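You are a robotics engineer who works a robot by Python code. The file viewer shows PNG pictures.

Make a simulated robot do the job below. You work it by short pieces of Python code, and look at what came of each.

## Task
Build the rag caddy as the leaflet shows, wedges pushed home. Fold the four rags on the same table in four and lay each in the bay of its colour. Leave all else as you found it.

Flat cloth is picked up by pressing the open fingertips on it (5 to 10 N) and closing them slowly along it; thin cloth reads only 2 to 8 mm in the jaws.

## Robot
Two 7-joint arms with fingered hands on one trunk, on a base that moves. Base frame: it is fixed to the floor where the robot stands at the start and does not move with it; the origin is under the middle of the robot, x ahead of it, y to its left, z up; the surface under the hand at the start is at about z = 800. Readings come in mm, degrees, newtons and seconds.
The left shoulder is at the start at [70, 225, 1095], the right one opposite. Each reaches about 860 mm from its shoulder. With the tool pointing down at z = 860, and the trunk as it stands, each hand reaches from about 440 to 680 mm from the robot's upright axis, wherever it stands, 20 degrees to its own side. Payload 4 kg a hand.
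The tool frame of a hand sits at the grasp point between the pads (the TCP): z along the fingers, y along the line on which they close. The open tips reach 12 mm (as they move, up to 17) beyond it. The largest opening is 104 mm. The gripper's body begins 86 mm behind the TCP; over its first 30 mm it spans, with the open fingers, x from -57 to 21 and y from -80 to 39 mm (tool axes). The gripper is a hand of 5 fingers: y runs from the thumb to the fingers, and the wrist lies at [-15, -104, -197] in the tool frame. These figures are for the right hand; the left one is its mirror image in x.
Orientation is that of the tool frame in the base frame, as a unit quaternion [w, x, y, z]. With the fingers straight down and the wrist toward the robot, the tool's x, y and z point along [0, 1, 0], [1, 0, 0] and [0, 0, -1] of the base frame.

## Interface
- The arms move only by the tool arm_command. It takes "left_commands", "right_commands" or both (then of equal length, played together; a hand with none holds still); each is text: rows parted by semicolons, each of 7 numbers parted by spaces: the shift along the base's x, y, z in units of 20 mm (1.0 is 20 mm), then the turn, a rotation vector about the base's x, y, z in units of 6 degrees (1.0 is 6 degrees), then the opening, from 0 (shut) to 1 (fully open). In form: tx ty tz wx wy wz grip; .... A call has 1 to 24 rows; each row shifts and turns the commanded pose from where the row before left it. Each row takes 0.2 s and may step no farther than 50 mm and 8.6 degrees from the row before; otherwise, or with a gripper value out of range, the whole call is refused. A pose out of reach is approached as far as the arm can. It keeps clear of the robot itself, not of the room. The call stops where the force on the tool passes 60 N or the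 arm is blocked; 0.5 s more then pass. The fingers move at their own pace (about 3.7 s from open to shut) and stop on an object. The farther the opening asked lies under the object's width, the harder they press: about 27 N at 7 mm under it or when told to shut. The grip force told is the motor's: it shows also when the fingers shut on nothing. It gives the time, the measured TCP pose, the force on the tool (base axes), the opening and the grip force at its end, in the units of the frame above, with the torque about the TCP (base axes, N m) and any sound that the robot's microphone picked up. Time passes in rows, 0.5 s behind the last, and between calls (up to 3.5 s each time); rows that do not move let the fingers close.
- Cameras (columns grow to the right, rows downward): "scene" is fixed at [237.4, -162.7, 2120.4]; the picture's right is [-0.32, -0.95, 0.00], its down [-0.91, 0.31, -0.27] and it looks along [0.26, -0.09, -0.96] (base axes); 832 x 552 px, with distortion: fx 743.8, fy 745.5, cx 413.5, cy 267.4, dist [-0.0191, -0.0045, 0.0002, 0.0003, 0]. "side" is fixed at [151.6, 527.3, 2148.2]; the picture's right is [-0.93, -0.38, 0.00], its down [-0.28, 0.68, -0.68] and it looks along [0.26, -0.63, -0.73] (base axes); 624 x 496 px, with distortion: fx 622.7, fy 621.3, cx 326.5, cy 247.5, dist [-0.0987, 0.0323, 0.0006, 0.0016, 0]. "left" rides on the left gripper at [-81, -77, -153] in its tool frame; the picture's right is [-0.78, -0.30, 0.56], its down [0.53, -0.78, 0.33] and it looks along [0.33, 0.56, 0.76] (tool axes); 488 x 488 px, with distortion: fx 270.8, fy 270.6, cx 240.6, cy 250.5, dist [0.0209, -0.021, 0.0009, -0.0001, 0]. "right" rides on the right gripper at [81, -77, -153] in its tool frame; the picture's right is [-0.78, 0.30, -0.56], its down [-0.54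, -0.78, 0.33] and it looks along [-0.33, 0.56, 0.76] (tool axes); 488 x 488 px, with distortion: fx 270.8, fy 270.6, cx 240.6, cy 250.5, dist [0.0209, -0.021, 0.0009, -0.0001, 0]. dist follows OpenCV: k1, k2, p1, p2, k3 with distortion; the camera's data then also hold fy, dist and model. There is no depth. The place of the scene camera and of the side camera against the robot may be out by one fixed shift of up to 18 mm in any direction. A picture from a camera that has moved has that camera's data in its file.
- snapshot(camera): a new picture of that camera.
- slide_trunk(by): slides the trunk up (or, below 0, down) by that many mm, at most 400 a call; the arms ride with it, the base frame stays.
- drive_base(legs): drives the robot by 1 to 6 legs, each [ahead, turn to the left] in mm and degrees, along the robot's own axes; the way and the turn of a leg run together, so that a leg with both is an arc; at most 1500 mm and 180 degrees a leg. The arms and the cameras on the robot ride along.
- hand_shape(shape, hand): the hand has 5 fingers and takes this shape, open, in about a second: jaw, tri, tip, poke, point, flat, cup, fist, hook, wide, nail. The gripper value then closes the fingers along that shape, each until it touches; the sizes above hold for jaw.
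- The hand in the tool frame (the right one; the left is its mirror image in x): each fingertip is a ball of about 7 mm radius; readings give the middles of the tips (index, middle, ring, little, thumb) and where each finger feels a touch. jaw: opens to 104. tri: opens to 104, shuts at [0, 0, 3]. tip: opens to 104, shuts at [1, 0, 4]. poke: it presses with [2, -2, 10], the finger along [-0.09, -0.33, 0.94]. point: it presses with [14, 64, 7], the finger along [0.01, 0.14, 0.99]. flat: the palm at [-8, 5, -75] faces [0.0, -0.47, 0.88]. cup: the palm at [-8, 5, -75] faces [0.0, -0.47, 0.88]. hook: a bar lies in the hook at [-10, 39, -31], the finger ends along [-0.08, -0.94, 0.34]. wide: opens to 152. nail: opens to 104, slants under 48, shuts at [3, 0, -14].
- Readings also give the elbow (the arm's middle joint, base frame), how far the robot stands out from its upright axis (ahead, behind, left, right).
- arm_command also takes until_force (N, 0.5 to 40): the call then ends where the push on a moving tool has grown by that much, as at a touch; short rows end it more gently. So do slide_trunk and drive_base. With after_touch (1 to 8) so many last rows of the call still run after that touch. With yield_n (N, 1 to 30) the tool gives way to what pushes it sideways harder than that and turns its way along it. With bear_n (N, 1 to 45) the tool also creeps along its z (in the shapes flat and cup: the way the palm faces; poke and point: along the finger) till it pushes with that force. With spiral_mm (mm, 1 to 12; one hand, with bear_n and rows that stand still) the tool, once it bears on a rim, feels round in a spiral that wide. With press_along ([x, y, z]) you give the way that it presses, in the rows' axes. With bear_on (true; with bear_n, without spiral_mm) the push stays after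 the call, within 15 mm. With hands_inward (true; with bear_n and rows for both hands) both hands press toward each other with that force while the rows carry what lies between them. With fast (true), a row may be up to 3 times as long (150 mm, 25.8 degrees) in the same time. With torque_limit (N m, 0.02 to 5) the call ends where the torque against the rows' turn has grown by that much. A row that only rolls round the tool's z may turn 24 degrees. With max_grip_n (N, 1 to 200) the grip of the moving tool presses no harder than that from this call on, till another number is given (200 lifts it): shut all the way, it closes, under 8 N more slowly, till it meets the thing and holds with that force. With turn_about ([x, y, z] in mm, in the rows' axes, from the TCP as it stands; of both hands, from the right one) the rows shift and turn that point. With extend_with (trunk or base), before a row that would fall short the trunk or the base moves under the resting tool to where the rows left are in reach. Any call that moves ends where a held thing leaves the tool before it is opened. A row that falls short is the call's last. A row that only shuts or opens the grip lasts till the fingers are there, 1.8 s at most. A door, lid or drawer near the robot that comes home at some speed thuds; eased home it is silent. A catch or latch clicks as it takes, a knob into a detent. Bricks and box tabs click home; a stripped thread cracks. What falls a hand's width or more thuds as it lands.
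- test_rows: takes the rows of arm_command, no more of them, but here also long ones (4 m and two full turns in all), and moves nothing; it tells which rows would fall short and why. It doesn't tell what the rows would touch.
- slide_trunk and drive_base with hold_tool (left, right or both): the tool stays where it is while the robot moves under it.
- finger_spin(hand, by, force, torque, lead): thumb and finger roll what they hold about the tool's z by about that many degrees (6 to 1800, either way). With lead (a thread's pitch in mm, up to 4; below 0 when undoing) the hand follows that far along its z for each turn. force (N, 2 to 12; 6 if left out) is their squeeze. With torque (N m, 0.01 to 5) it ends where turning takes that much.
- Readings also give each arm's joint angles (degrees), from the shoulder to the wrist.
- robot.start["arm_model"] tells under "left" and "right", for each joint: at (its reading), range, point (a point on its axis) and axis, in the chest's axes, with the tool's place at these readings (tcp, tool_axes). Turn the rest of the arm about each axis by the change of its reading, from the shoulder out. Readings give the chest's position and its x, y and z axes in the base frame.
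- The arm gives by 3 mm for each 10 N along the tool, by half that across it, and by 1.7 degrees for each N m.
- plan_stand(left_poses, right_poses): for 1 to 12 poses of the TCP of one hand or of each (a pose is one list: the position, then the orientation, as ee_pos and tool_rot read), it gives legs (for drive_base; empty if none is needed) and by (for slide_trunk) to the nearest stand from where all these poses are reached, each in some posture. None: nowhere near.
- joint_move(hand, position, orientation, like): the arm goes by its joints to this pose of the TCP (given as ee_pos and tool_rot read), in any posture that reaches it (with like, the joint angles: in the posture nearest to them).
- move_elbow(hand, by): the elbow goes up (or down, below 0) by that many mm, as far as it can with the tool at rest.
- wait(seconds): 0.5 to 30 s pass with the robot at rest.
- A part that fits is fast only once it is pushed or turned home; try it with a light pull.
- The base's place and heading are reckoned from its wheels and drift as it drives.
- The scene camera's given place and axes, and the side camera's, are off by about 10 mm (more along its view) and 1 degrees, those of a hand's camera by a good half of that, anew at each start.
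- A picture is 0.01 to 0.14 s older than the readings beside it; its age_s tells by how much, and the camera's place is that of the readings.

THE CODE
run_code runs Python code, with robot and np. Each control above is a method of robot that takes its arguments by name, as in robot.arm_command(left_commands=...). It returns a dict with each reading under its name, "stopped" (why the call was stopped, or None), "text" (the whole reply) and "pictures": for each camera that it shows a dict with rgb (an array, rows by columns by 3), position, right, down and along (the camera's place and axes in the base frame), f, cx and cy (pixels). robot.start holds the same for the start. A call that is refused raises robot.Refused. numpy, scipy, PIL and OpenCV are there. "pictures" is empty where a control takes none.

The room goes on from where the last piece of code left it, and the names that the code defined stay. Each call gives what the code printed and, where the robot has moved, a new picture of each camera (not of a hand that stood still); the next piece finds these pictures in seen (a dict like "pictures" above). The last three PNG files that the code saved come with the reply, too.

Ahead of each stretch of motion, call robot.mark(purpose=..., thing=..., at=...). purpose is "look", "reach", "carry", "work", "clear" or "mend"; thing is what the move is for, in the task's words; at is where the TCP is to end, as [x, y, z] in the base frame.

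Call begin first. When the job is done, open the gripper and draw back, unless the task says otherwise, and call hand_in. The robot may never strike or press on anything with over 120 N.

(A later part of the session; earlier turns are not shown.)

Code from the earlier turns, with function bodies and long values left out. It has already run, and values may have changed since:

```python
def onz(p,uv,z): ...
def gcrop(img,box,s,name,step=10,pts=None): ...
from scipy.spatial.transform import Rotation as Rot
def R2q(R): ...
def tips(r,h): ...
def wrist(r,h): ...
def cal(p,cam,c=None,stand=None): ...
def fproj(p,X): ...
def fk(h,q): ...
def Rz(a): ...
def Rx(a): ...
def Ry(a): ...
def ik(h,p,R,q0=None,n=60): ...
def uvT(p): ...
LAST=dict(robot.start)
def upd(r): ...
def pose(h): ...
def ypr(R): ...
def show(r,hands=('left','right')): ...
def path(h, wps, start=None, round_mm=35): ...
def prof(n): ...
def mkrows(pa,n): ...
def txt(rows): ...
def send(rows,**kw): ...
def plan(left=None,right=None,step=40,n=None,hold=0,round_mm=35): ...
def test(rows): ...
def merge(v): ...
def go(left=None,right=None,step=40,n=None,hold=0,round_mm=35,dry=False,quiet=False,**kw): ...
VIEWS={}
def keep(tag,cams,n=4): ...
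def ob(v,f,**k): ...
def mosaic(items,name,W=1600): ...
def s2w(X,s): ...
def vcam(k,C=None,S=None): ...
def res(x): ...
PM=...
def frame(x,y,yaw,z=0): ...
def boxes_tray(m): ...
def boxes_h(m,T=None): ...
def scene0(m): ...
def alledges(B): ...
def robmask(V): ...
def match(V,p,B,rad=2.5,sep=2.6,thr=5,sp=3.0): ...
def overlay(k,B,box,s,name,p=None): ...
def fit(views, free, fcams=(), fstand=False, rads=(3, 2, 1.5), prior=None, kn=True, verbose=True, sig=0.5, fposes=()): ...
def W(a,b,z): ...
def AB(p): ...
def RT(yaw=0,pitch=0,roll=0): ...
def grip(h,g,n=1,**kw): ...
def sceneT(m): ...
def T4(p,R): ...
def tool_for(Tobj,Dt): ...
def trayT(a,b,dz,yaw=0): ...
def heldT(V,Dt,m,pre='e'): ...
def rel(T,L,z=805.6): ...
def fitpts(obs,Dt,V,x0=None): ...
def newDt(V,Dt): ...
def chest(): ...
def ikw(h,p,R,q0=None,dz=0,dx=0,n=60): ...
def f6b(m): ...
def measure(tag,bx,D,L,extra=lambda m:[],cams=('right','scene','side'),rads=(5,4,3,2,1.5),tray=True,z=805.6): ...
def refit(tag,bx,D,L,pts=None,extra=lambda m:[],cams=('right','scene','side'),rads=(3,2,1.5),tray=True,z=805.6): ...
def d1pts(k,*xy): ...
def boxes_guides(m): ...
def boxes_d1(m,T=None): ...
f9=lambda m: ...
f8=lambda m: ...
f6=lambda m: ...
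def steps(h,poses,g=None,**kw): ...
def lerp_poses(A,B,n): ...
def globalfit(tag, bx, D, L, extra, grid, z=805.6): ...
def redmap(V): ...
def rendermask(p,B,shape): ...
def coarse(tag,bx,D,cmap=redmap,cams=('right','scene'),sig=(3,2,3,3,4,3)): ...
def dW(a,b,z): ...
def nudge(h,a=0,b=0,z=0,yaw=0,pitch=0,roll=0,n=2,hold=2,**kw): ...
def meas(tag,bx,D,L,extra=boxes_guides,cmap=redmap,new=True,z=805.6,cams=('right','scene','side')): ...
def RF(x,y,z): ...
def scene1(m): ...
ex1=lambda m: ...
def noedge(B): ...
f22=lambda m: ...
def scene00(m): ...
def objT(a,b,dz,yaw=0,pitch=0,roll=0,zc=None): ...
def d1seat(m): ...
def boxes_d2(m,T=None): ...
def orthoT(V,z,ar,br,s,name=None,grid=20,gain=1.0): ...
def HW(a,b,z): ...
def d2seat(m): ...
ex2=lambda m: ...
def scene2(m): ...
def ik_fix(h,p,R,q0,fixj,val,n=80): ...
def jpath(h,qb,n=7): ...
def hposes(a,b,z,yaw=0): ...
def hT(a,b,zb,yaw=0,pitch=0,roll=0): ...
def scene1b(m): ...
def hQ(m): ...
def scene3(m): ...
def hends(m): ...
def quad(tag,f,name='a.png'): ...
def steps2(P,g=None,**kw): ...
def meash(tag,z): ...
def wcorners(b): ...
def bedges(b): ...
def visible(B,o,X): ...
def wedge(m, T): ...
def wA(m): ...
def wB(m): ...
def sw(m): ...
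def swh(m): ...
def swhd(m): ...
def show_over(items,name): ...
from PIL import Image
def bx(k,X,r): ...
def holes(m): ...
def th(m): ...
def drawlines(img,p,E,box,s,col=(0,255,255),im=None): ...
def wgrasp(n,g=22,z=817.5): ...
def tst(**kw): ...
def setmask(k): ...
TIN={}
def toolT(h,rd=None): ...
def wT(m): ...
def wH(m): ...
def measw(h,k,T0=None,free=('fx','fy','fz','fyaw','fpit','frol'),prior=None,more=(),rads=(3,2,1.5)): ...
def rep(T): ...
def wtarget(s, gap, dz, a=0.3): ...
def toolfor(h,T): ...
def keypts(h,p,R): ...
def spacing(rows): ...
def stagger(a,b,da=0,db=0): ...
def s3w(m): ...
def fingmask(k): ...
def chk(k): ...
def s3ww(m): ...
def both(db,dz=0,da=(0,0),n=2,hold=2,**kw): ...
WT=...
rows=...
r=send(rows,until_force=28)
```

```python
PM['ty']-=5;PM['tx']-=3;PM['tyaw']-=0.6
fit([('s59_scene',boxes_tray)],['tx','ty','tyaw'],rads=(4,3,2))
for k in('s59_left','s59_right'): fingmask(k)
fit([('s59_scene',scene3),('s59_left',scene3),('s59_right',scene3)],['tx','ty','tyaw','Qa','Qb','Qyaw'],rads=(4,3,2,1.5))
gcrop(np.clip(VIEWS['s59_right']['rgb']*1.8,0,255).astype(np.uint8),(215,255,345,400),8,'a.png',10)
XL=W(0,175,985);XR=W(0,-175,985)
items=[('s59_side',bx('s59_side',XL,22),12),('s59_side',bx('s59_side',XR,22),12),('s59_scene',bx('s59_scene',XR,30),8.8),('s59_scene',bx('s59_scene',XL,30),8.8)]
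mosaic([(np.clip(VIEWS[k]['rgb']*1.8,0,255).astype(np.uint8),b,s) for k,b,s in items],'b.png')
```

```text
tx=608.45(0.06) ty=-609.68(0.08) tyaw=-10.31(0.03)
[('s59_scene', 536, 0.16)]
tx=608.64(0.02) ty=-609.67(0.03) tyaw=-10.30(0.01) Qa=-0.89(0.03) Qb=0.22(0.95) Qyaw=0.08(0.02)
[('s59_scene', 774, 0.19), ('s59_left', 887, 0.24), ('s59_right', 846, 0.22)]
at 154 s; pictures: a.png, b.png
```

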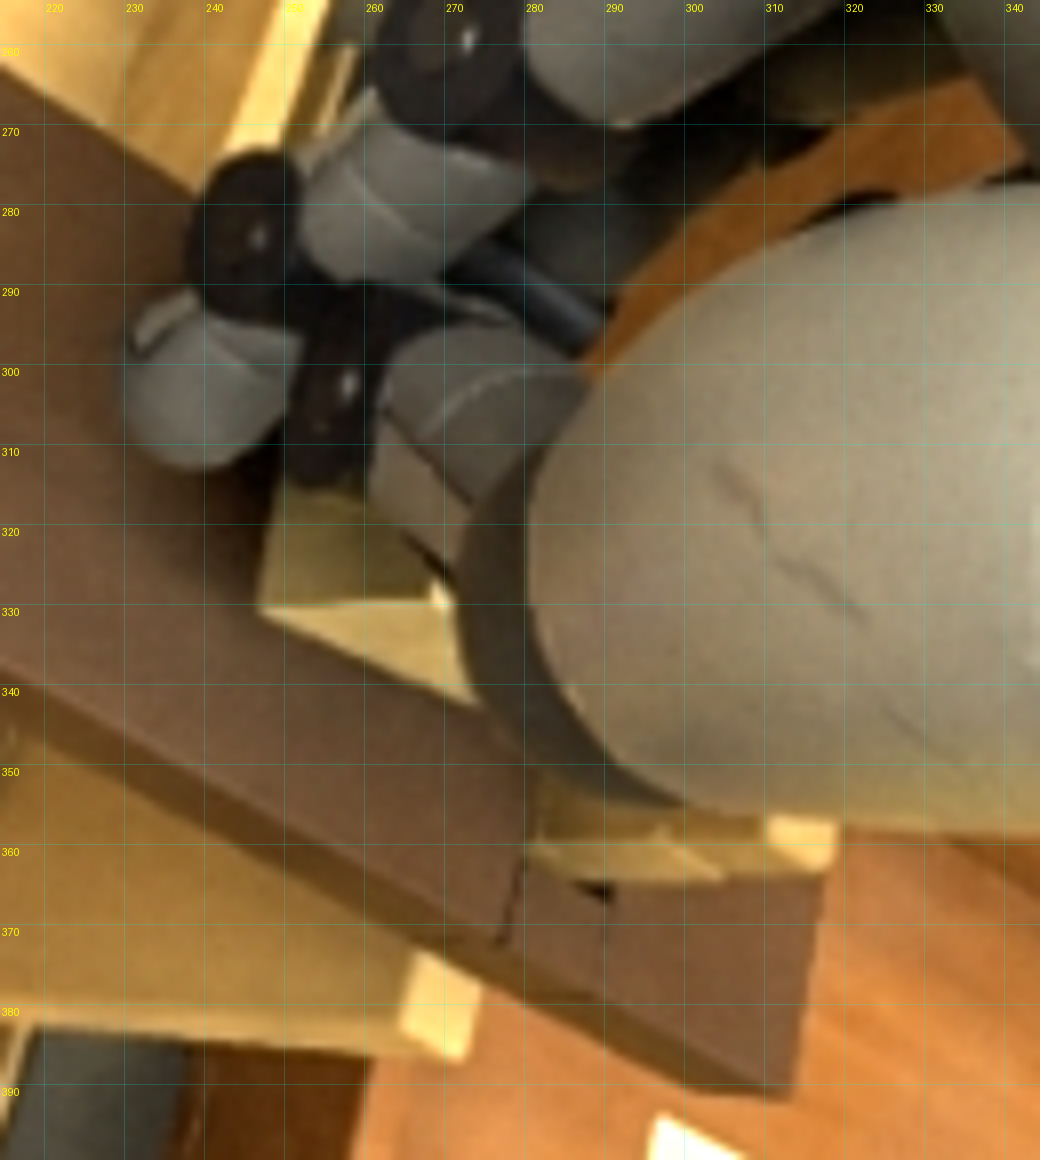

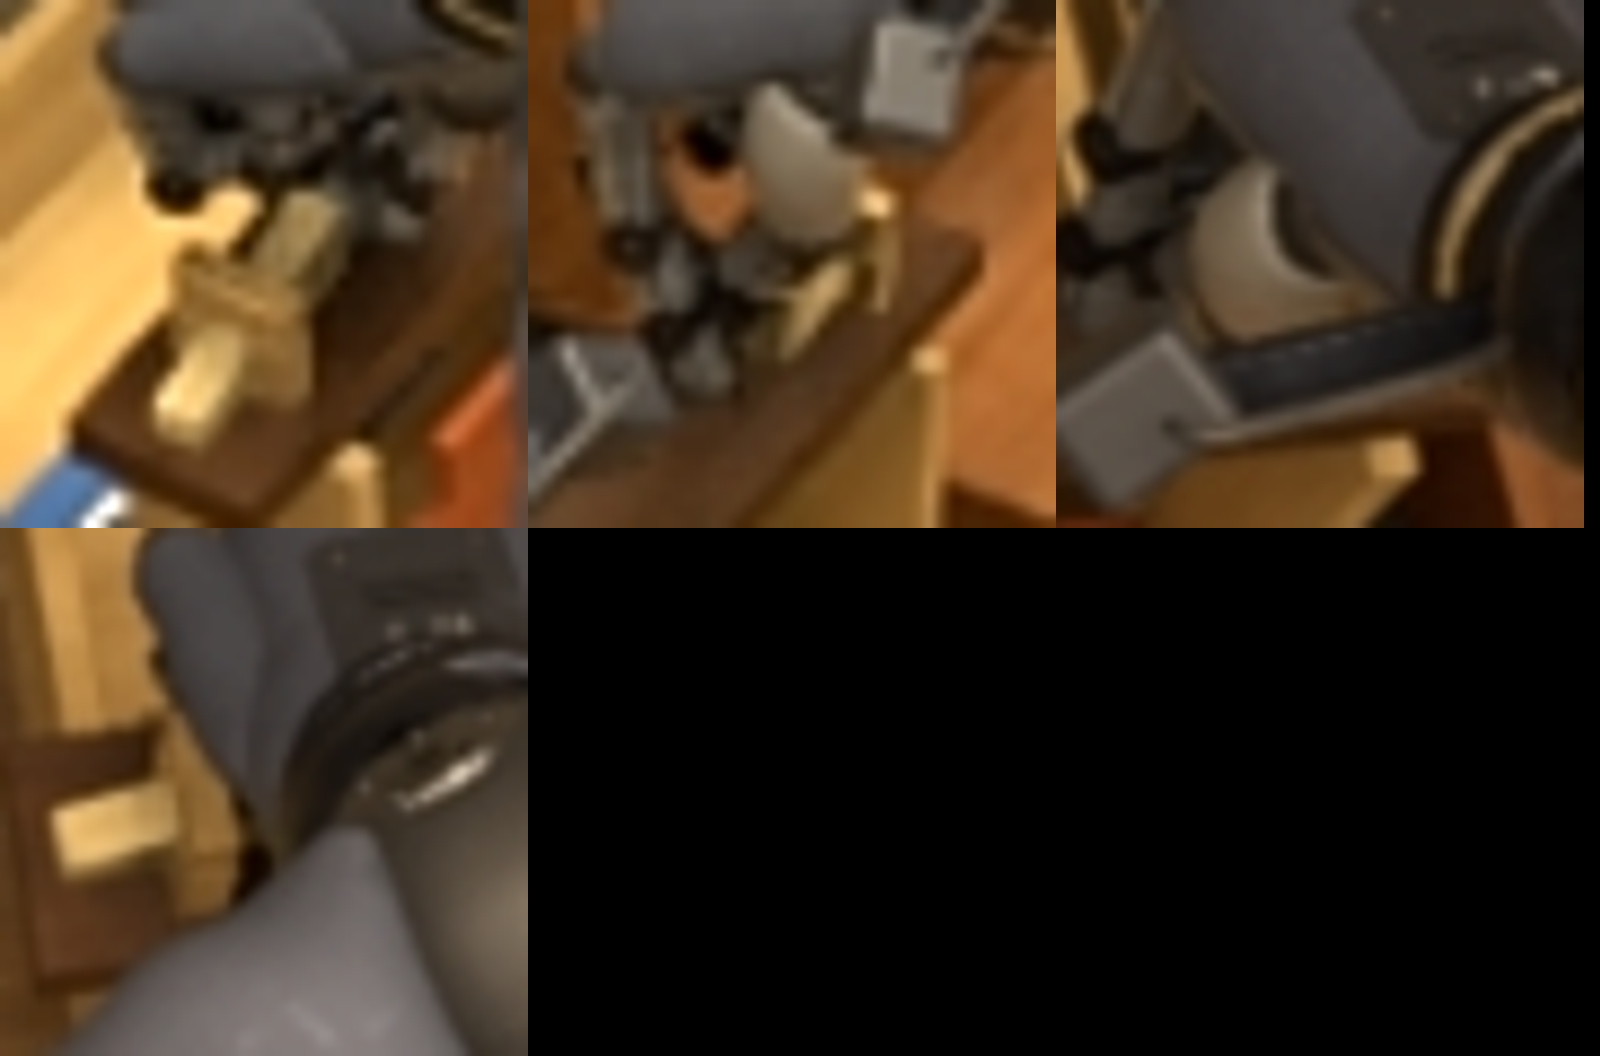

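```python
p=vcam('s59_right')
for uv,z in(((246.5,330.7),973),((274,342.5),973),((249,316),973),((269,329.5),993.3)):
    print('right',uv,AB(onz(p,np.array(uv,float),z)))
gcrop(np.clip(VIEWS['s59_scene']['rgb']*1.8,0,255).astype(np.uint8),(468,168,500,200),25,'a.png',4)
gcrop(np.clip(VIEWS['s59_left']['rgb']*2.2,0,255).astype(np.uint8),(190,280,260,350),12,'b.png',10)
gcrop(np.clip(VIEWS['s59_side']['rgb']*1.6,0,255).astype(np.uint8),bx('s59_side',W(0,185,985),16),28,'c.png',4)
```

```text
right (246.5, 330.7) [  -9.4 -149.5  973. ]
right (274, 342.5) [  -6.4 -175.1  973. ]
right (249, 316) [   1.2 -147.8  973. ]
right (269, 329.5) [  -8.9 -153.4  993.3]
at 154 s; pictures: a.png, b.png, c.png
```

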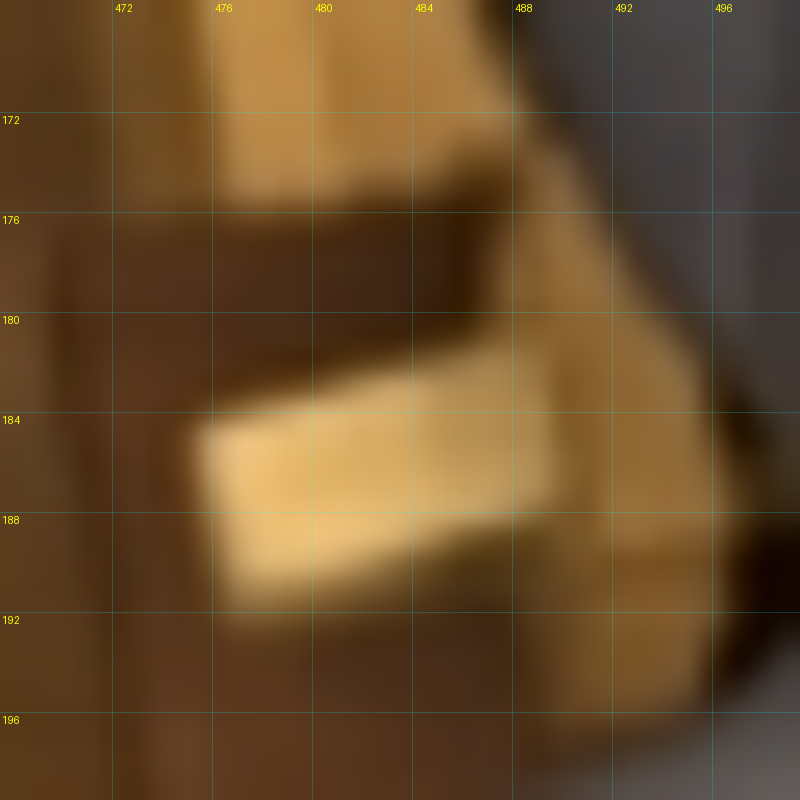

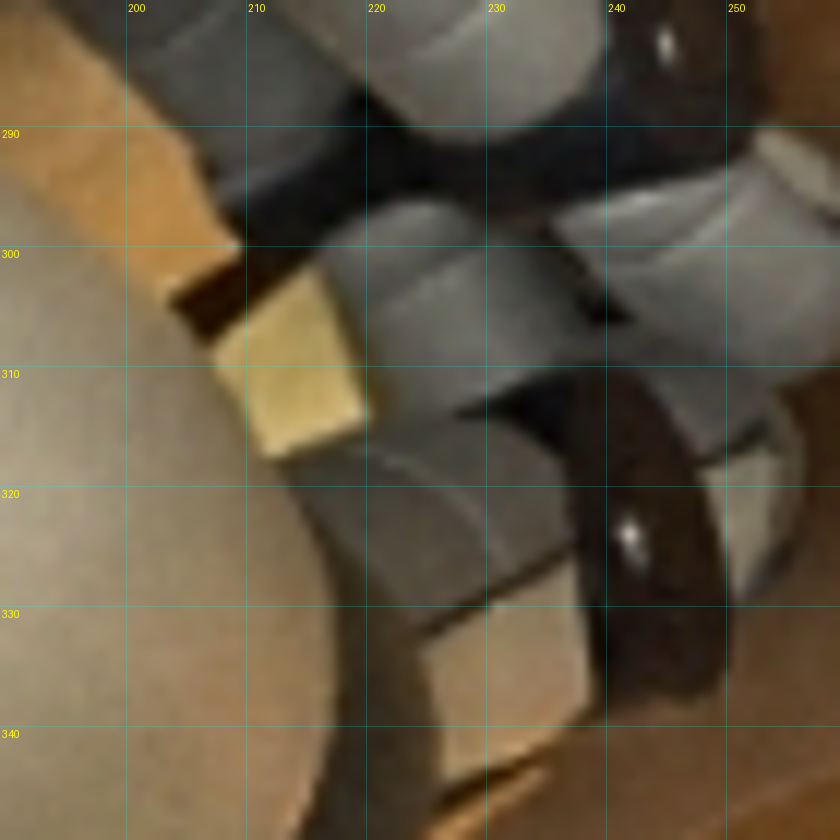

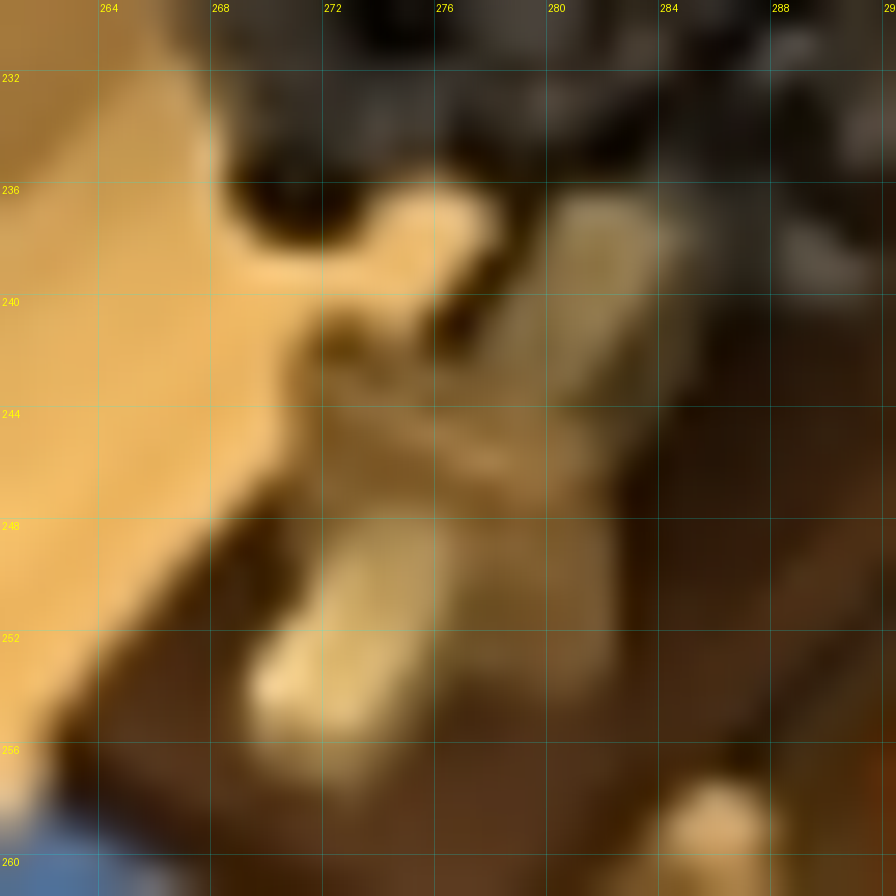

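```python
p=vcam('s59_left')
for uv in((215.7,301.5),(220.3,314.2)): print('left butt top',AB(onz(p,np.array(uv),993.4)))
p=vcam('s59_scene')
for uv in((475.4,184.4),(476.6,191.2)): print('left tip top',AB(onz(p,np.array(uv),982.1)))
for h in('left','right'):
    p,R=pose(h);print(h,AB(p),[AB(p+R@np.array(t)).tolist() for t in LAST[h+'_fingertips']])
```

```text
left butt top [  8.1 157.  993.4]
left butt top [ -2.  156.1 993.4]
left tip top [  4.6 216.7 982.1]
left tip top [ -7.6 216.6 982.1]
left [ -3.2 144.9 988.1] [[-1.7550940544494447, 136.26480573541932, 984.8651134610598], [1.0326189238776373, 151.87329414652837, 982.8294941767288], [-9.724442889546035, 175.4260386497768, 1047.4118744944817], [-10.486974767359168, 186.46401801997797, 1051.3617550696804], [-9.20937882197539, 144.72169263794316, 985.9256333913545]]
right [   0.7 -137.8  989.1] [[0.6853686385739166, -129.2299817517203, 985.675803673135], [4.688288298473434, -148.66021954764335, 989.1315949559344], [-3.1072563696700564, -162.79841462224255, 1054.869490597334], [-4.024300717173716, -174.60059127824584, 1059.7024664761486], [9.018400629200098, -137.78318931529492, 992.002194288455]]
at 154 s; pictures: none, as the robot has not moved
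```

```python
robot.mark(purpose='mend',thing='wedge',at=list(np.round(W(-9.5,-125,988))))
Z=[0,0,0]
rows={'right':[list(dW(0,3,0)/20)+Z+[.16],list(dW(0,6,0)/20)+Z+[.16],list(dW(-1,7,0)/20)+Z+[.16],list(dW(-3,3,0.3)/20)+Z+[.16],list(dW(-4,0,0.3)/20)+Z+[0],list(dW(-1,0,0)/20)+Z+[0],Z+Z+[0]]}
r=send(rows);show(r)
def ftips():
    for h in('left','right'):
        p,R=pose(h);print(h,AB(p),[np.round(AB(p+R@np.array(LAST[h+'_fingertips'][i])),1).tolist() for i in(0,1,4)])
keep('s60',['left','right','scene','side'],5)
for k in('s60_left','s60_right'): fingmask(k)
fit([('s60_scene',scene3),('s60_left',scene3),('s60_right',scene3)],['tx','ty','tyaw'],rads=(4,3,2,1.5))
ftips()
mosaic([(np.clip(VIEWS['s60_left']['rgb']*2.0,0,255).astype(np.uint8),(170,260,290,380),6.6),(np.clip(VIEWS['s60_right']['rgb']*2.0,0,255).astype(np.uint8),(205,260,325,380),6.6)],'a.png')
```

```text
t 156.0 stopped: None
  left [634.4, -461.8, 988.5] ypr [-9.5  0.1 -3.8] F [-2.5, -2.2, -2.0] M [-0.16, -0.4, -0.07] w 0.0 gf 3.0 q [ 83.  -8. -88.  46.  51. -66.  66.] el [395.0, -139.0, 1202.0]
  right [577.4, -730.0, 988.4] ypr [-9.7  0.1 -0.2] F [0.7, 0.3, -1.2] M [0.12, -0.06, 0.08] w 0.0 gf 3.2 q [ 52.  34. -21.  68.  40. -75.   1.] el [184.0, -670.0, 1086.0]
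  > left_touch: [-, [10.1, 2.7, 1.6], -, -, -]
  > right joints allow a turn about the tool's z of: [100.0, -50.0]
tx=605.48(0.02) ty=-607.51(0.05) tyaw=-11.35(0.01)
[('s60_scene', 513, 0.24), ('s60_left', 607, 0.25), ('s60_right', 743, 0.28)]
left [ -0.3 148.6 988.5] [[1.4, 140.0, 985.2], [2.3, 156.9, 983.5], [-6.3, 148.2, 986.3]]
right [  -3.4 -125.6  988.4] [[1.8, -116.8, 985.9], [4.0, -134.9, 986.0], [-3.0, -126.0, 988.3]]
at 156 s; pictures: scene, right, left, side, a.png
```

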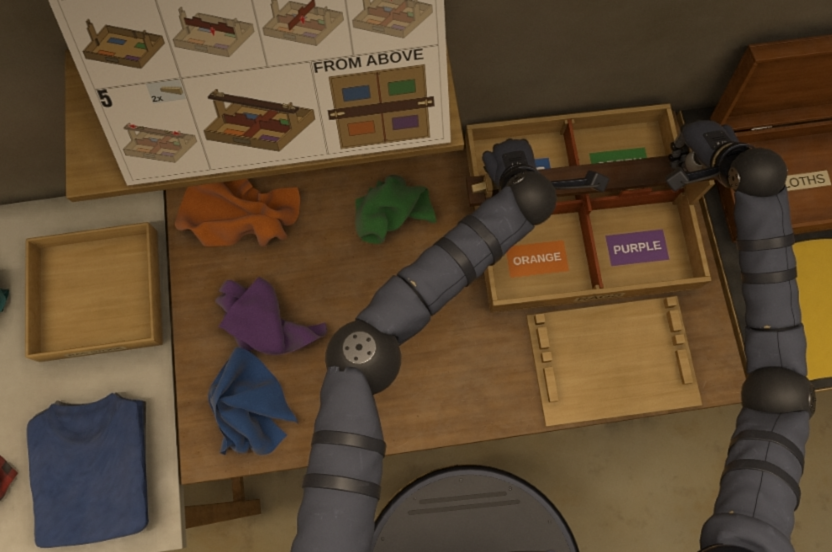

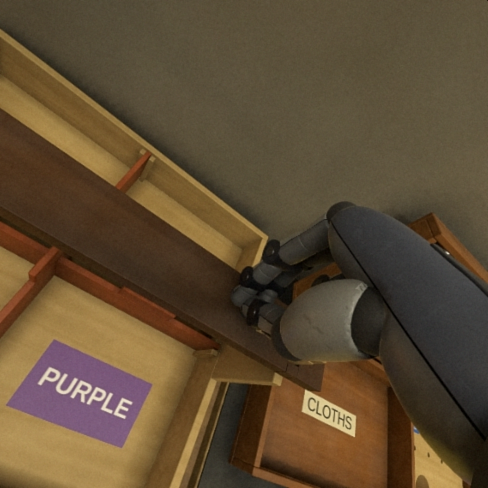

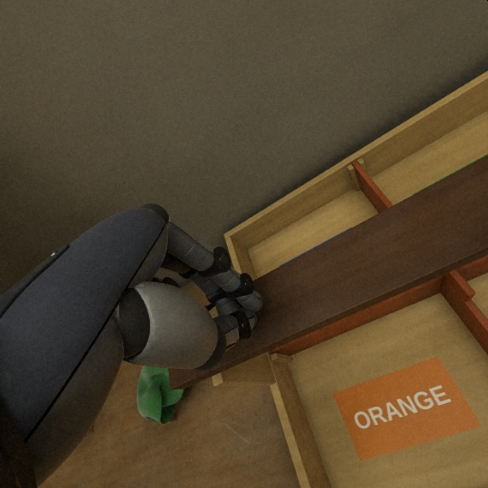

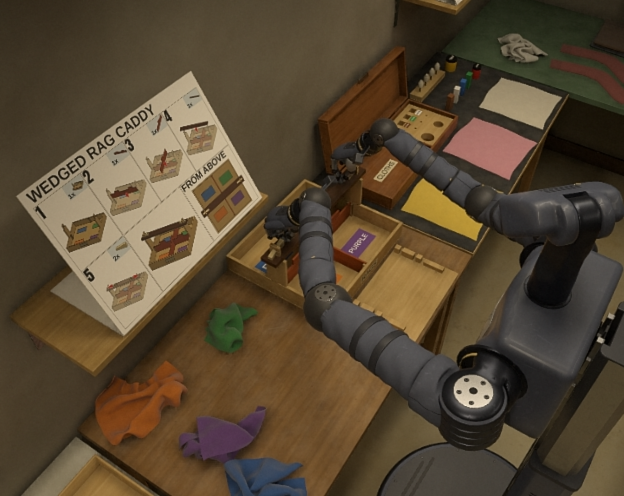

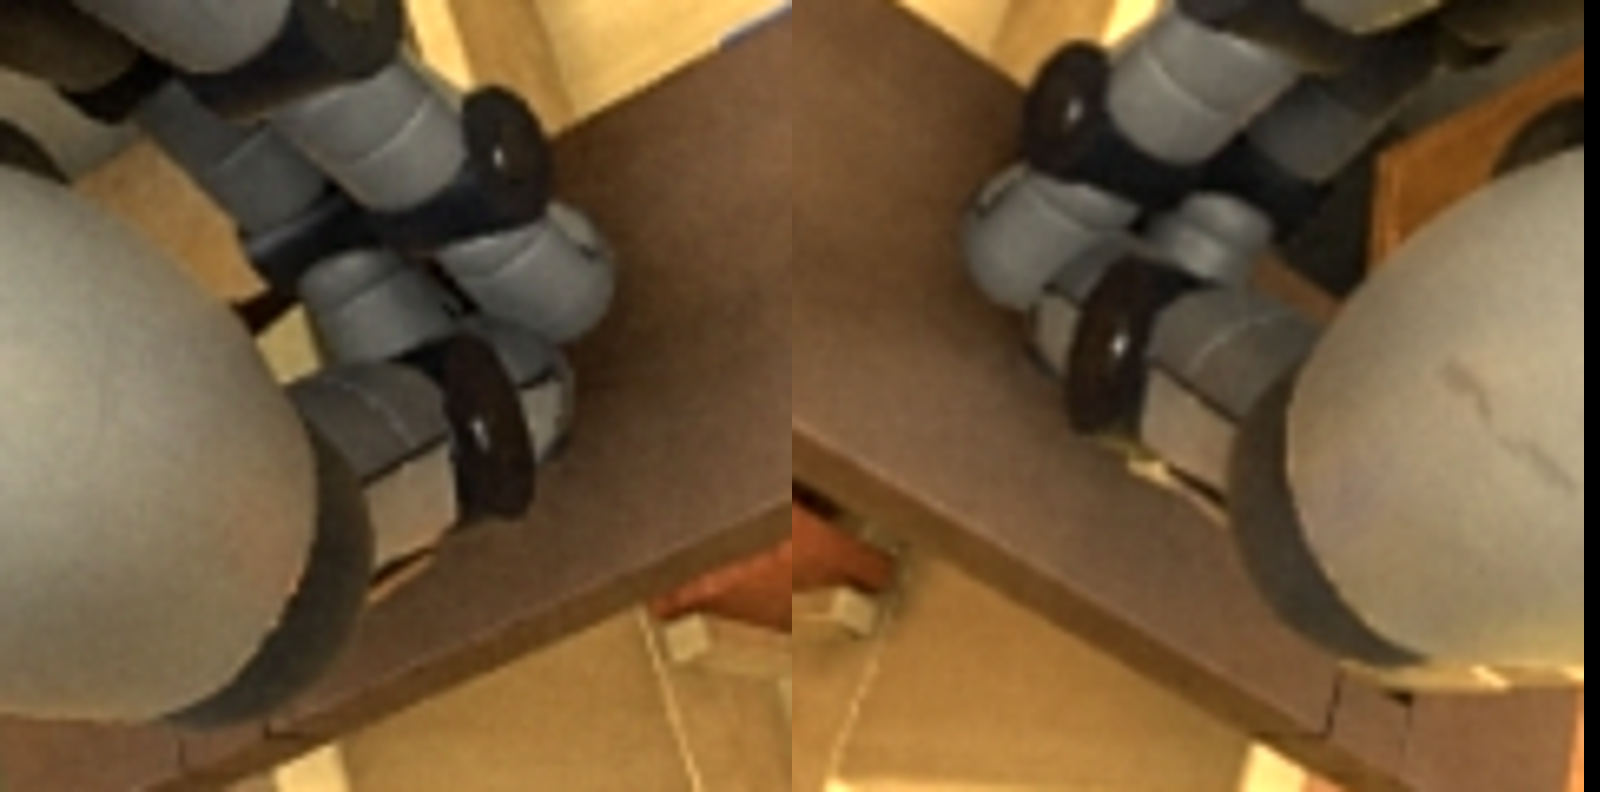

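```python
for i in range(2): fit([('s60_scene',scene3),('s60_left',scene3),('s60_right',scene3)],['tx','ty','tyaw'],rads=(5,4,3,2,1.5))
ftips()
show_over([('s60_left',scene3,(150,120,488,488),2.3),('s60_right',scene3,(0,120,338,488),2.3)],'a.png')
gcrop(np.clip(VIEWS['s60_right']['rgb']*2.2,0,255).astype(np.uint8),(235,300,295,350),16,'b.png',5)
keep('s60',['side'],16)
mosaic([(np.clip(VIEWS['s60_side']['rgb']*2.0,0,255).astype(np.uint8),bx('s60_side',W(0,s*180,985),16),24) for s in(1,-1)],'c.png')
```

```text
tx=605.48(0.02) ty=-607.52(0.05) tyaw=-11.35(0.01)
[('s60_scene', 514, 0.24), ('s60_left', 605, 0.25), ('s60_right', 744, 0.28)]
tx=605.48(0.02) ty=-607.52(0.05) tyaw=-11.35(0.01)
[('s60_scene', 514, 0.24), ('s60_left', 605, 0.25), ('s60_right', 744, 0.28)]
left [ -0.3 148.6 988.5] [[1.4, 140.0, 985.2], [2.3, 156.9, 983.5], [-6.3, 148.2, 986.3]]
right [  -3.4 -125.6  988.4] [[1.8, -116.8, 985.9], [4.0, -134.9, 986.0], [-3.0, -126.0, 988.3]]
at 156 s; pictures: a.png, b.png, c.png
```

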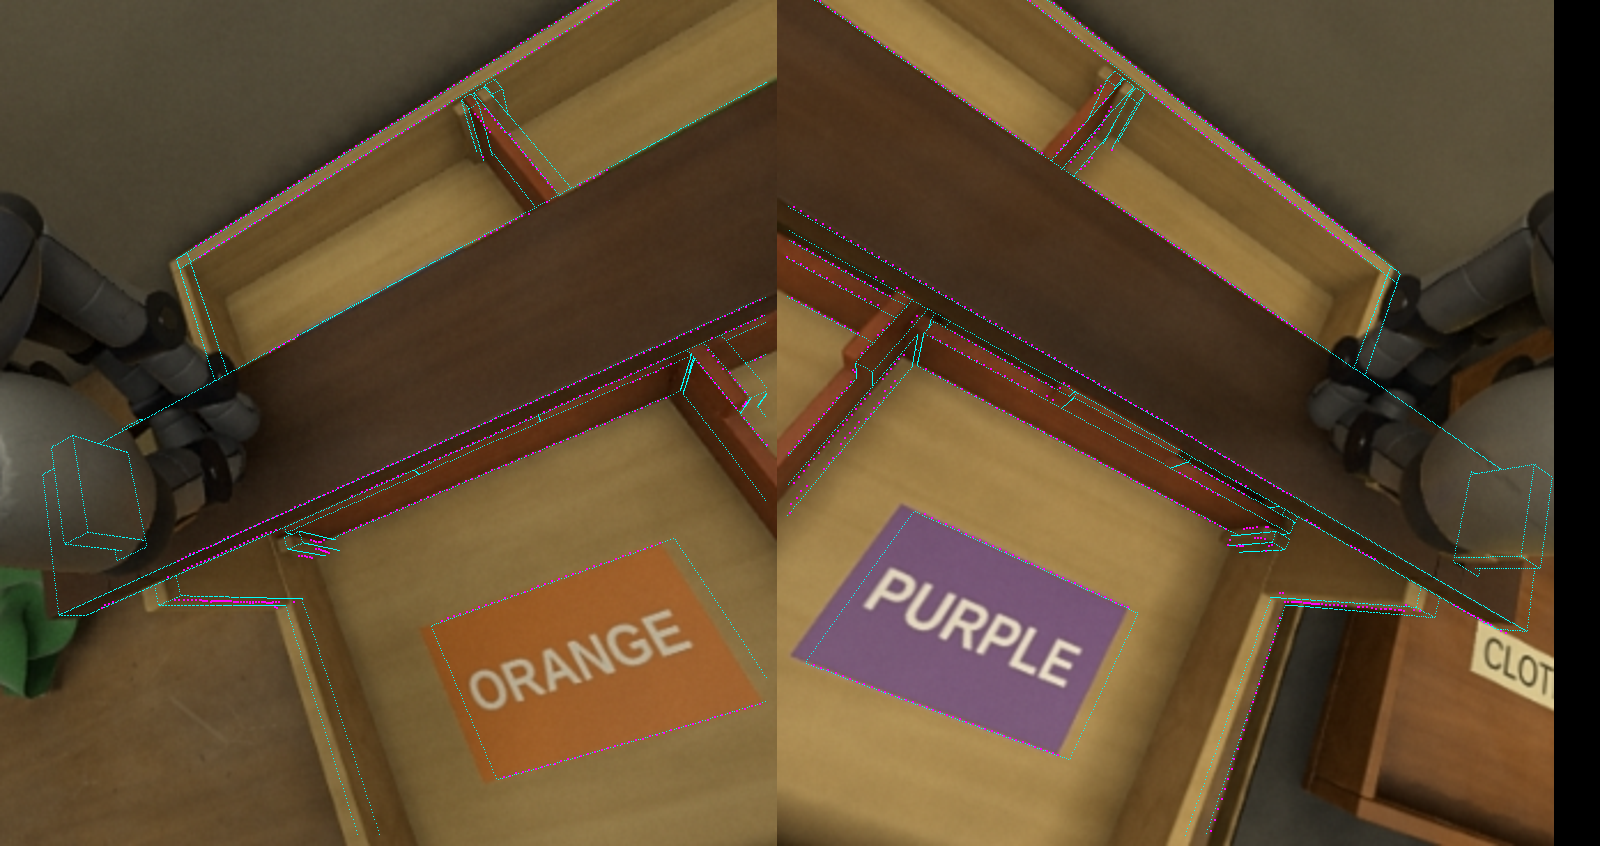

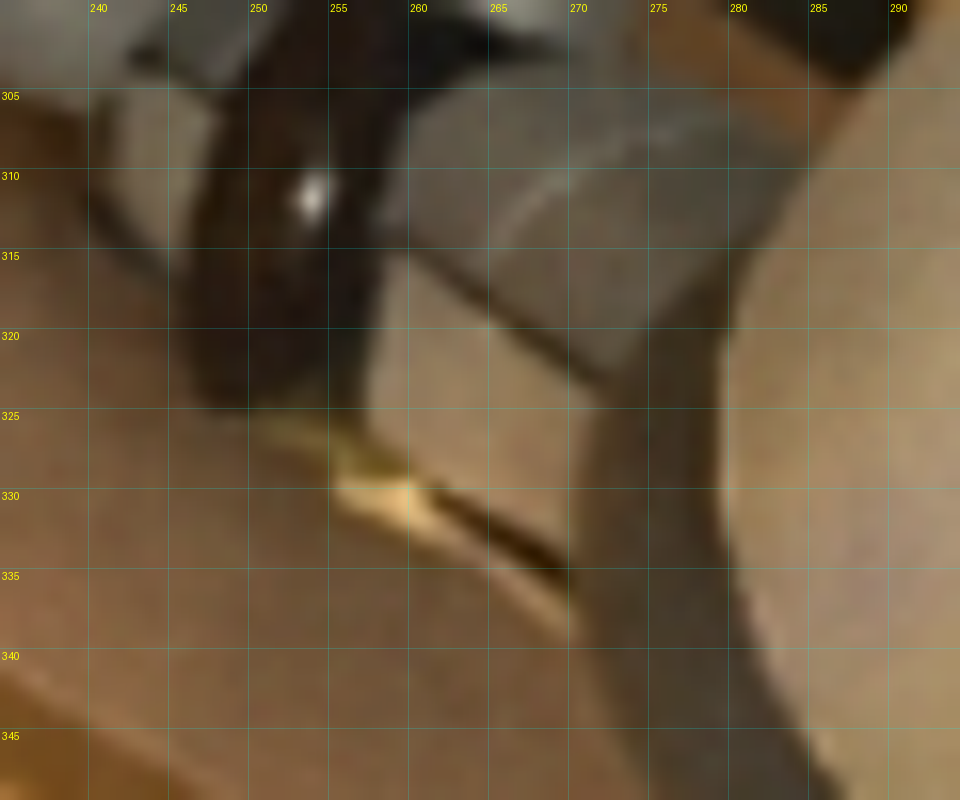

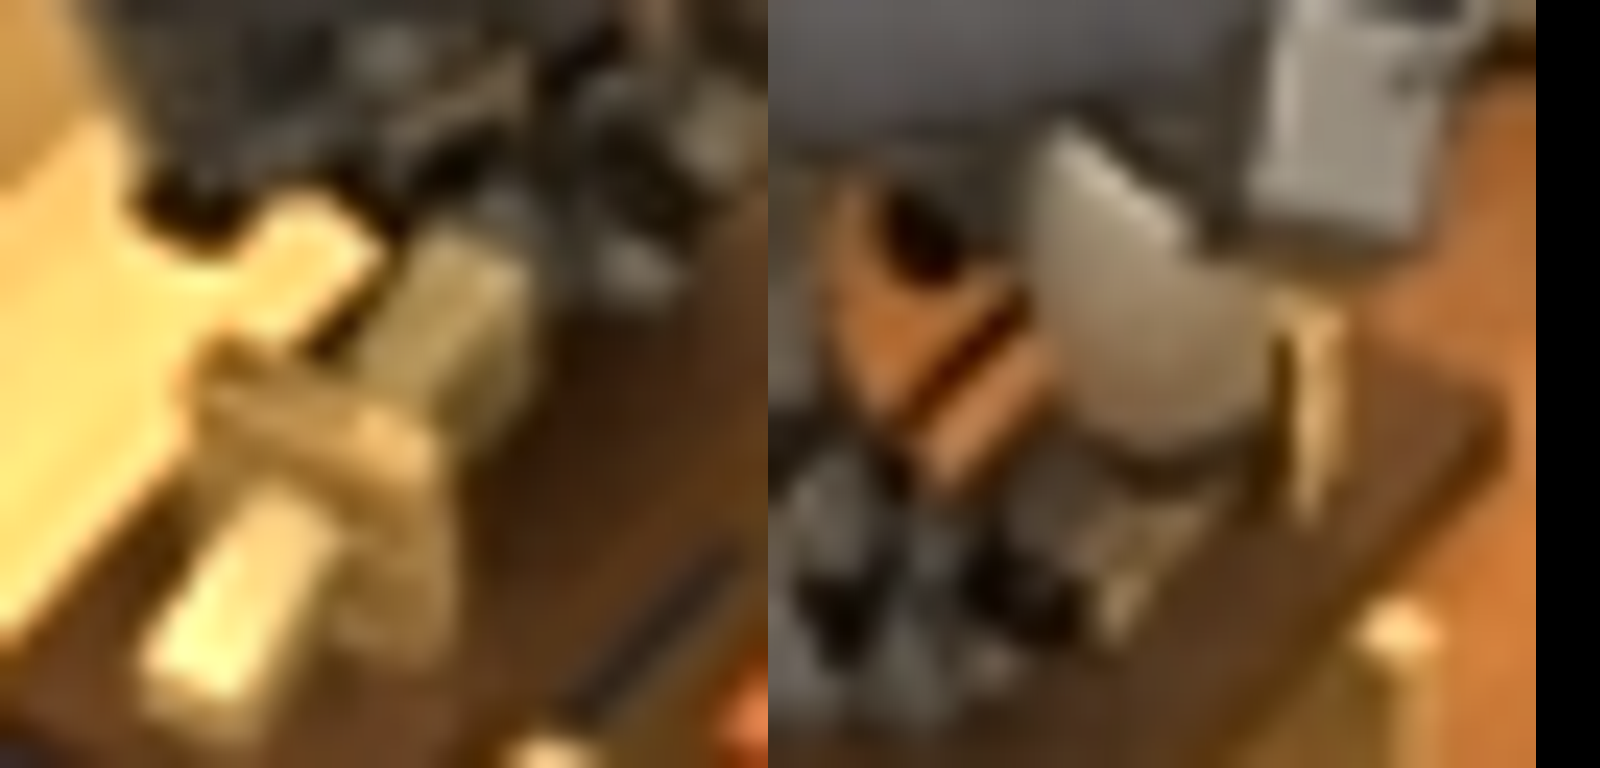

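```python
d=dW(0,6,0);PM['tx']+=d[0];PM['ty']+=d[1]
fit([('s60_scene',scene3),('s60_left',scene3),('s60_right',scene3)],['tx','ty','tyaw'],rads=(3,2,1.5))
ftips()
p=vcam('s60_right')
for z in(973,975,977): print(AB(onz(p,np.array((255.3,330.3)),z)))
p=vcam('s60_scene')
gcrop(np.clip(VIEWS['s60_scene']['rgb']*1.8,0,255).astype(np.uint8),(464,168,496,200),25,'a.png',4)
gcrop(np.clip(VIEWS['s60_left']['rgb']*2.2,0,255).astype(np.uint8),(190,280,260,350),12,'b.png',10)
```

```text
tx=606.56(0.02) ty=-602.01(0.03) tyaw=-11.36(0.01)
[('s60_scene', 731, 0.2), ('s60_left', 804, 0.23), ('s60_right', 898, 0.26)]
left [ -0.3 142.9 988.5] [[1.3, 134.4, 985.2], [2.3, 151.3, 983.5], [-6.3, 142.6, 986.3]]
right [  -3.4 -131.2  988.4] [[1.9, -122.4, 985.9], [4.1, -140.5, 986.0], [-3.0, -131.6, 988.3]]
[  -9.8 -149.6  973. ]
[ -10.7 -148.3  975. ]
[ -11.5 -147.   977. ]
at 156 s; pictures: a.png, b.png
```

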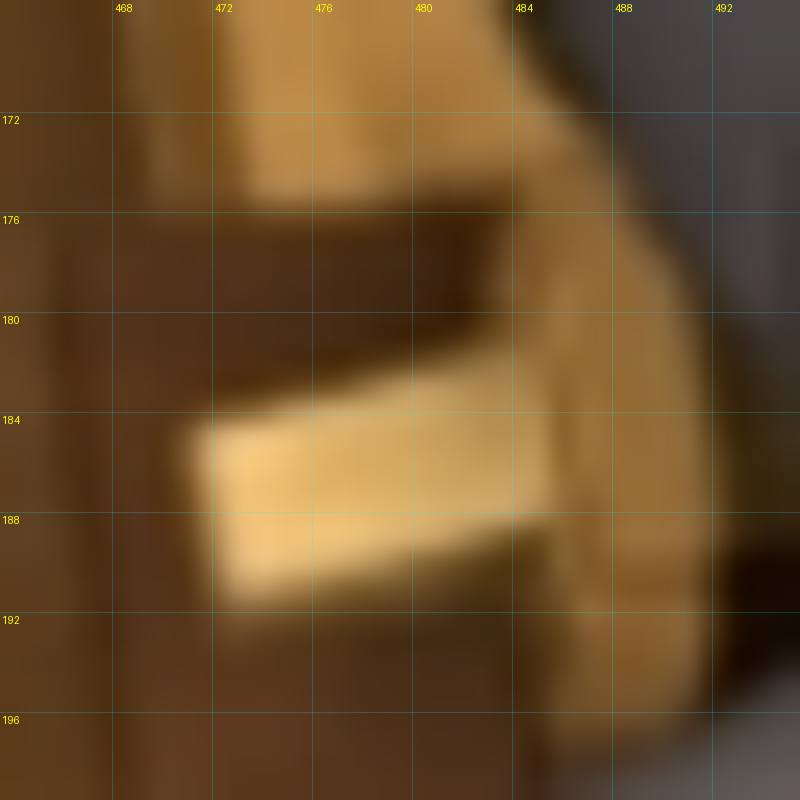

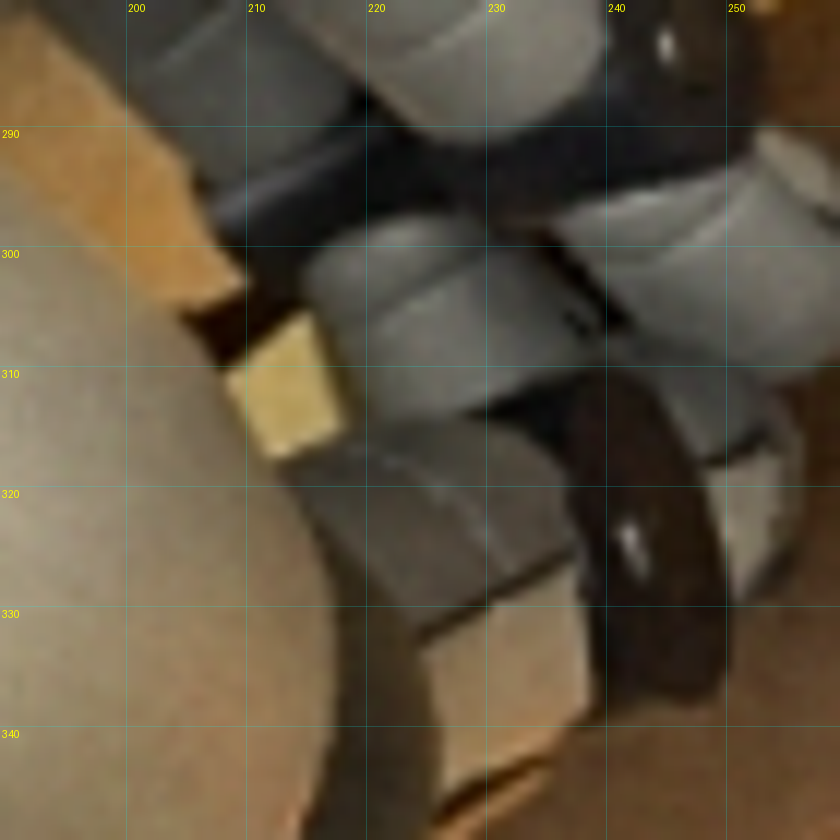

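```python
robot.mark(purpose='work',thing='wedge',at=list(np.round(W(-7,-146,988))))
R_=[(-2,2.5,0),(-6,0,-.5),(-0.5,-3.5,0),(0,-4,0),(1,-4,0),(1.5,-4,0),(1.5,-4,0),(0,0,0),(0,0,0)]
L_=[(0,0,0),(0,0,0),(0,0,0),(0,2.5,0),(-.5,2.5,0),(-.5,1,0),(-.5,1,0),(0,0,0),(0,0,0)]
mk=lambda L,g=0:[list(dW(*v)/20)+[0,0,0,g] for v in L]
r=send({'left':mk(L_),'right':mk(R_)});show(r)
def look(tag):
    keep(tag,['left','right','scene','side'],5)
    for k in(tag+'_left',tag+'_right'): fingmask(k)
    fit([(tag+'_scene',boxes_tray)],['tx','ty','tyaw'],rads=(5,4,3),verbose=False)
    fit([(tag+'_scene',scene3),(tag+'_left',scene3),(tag+'_right',scene3)],['tx','ty','tyaw'],rads=(3,2,1.5))
    ftips()
    g=lambda k,f:np.clip(VIEWS[tag+'_'+k]['rgb']*f,0,255).astype(np.uint8)
    mosaic([(g('left',2),(170,260,290,380),6.6),(g('right',2),(205,260,325,380),6.6),(g('side',2),bx(tag+'_side',W(0,185,985),16),16),(g('side',2),bx(tag+'_side',W(0,-185,985),16),16),(g('scene',1.8),bx(tag+'_scene',W(0,200,985),16),16)],'a.png')
look('s61')
```

```text
t 158.3 stopped: None
  left [631.7, -459.4, 988.5] ypr [-9.9  0.1 -4.4] F [-3.3, -11.3, -1.9] M [0.02, -0.21, 0.16] w 0.0 gf 3.1 q [ 82.  -7. -88.  48.  51. -66.  67.] el [398.0, -133.0, 1201.0]
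  right [570.9, -740.9, 988.7] ypr [-9.5 -0.  -0.2] F [1.6, 9.3, -2.5] M [0.06, -0.29, 0.02] w 0.0 gf 27.2 q [ 51.  36. -20.  68.  41. -75.  -0.] el [178.0, -674.0, 1086.0]
  > left_mean force: [-3.33, -11.88, -2.02]
  > left_touch: [-, [11.8, 4.9, 3.0], -, -, -]
  > right_mean force: [1.83, 10.98, -2.61]
  > left joints allow a turn about the tool's z of: [70.0, -20.0]
  > right joints allow a turn about the tool's z of: [100.0, -50.0]
tx=599.08(0.02) ty=-602.72(0.03) tyaw=-12.72(0.01)
[('s61_scene', 744, 0.21), ('s61_left', 706, 0.22), ('s61_right', 877, 0.23)]
left [  0.3 147.  988.5] [[2.1, 138.4, 985.3], [4.1, 155.3, 983.8], [-5.7, 146.5, 986.3]]
right [   2.9 -141.   988.7] [[9.5, -128.9, 985.3], [5.6, -148.9, 987.2], [8.5, -136.3, 990.9]]
at 158 s; pictures: scene, right, side, a.png
```

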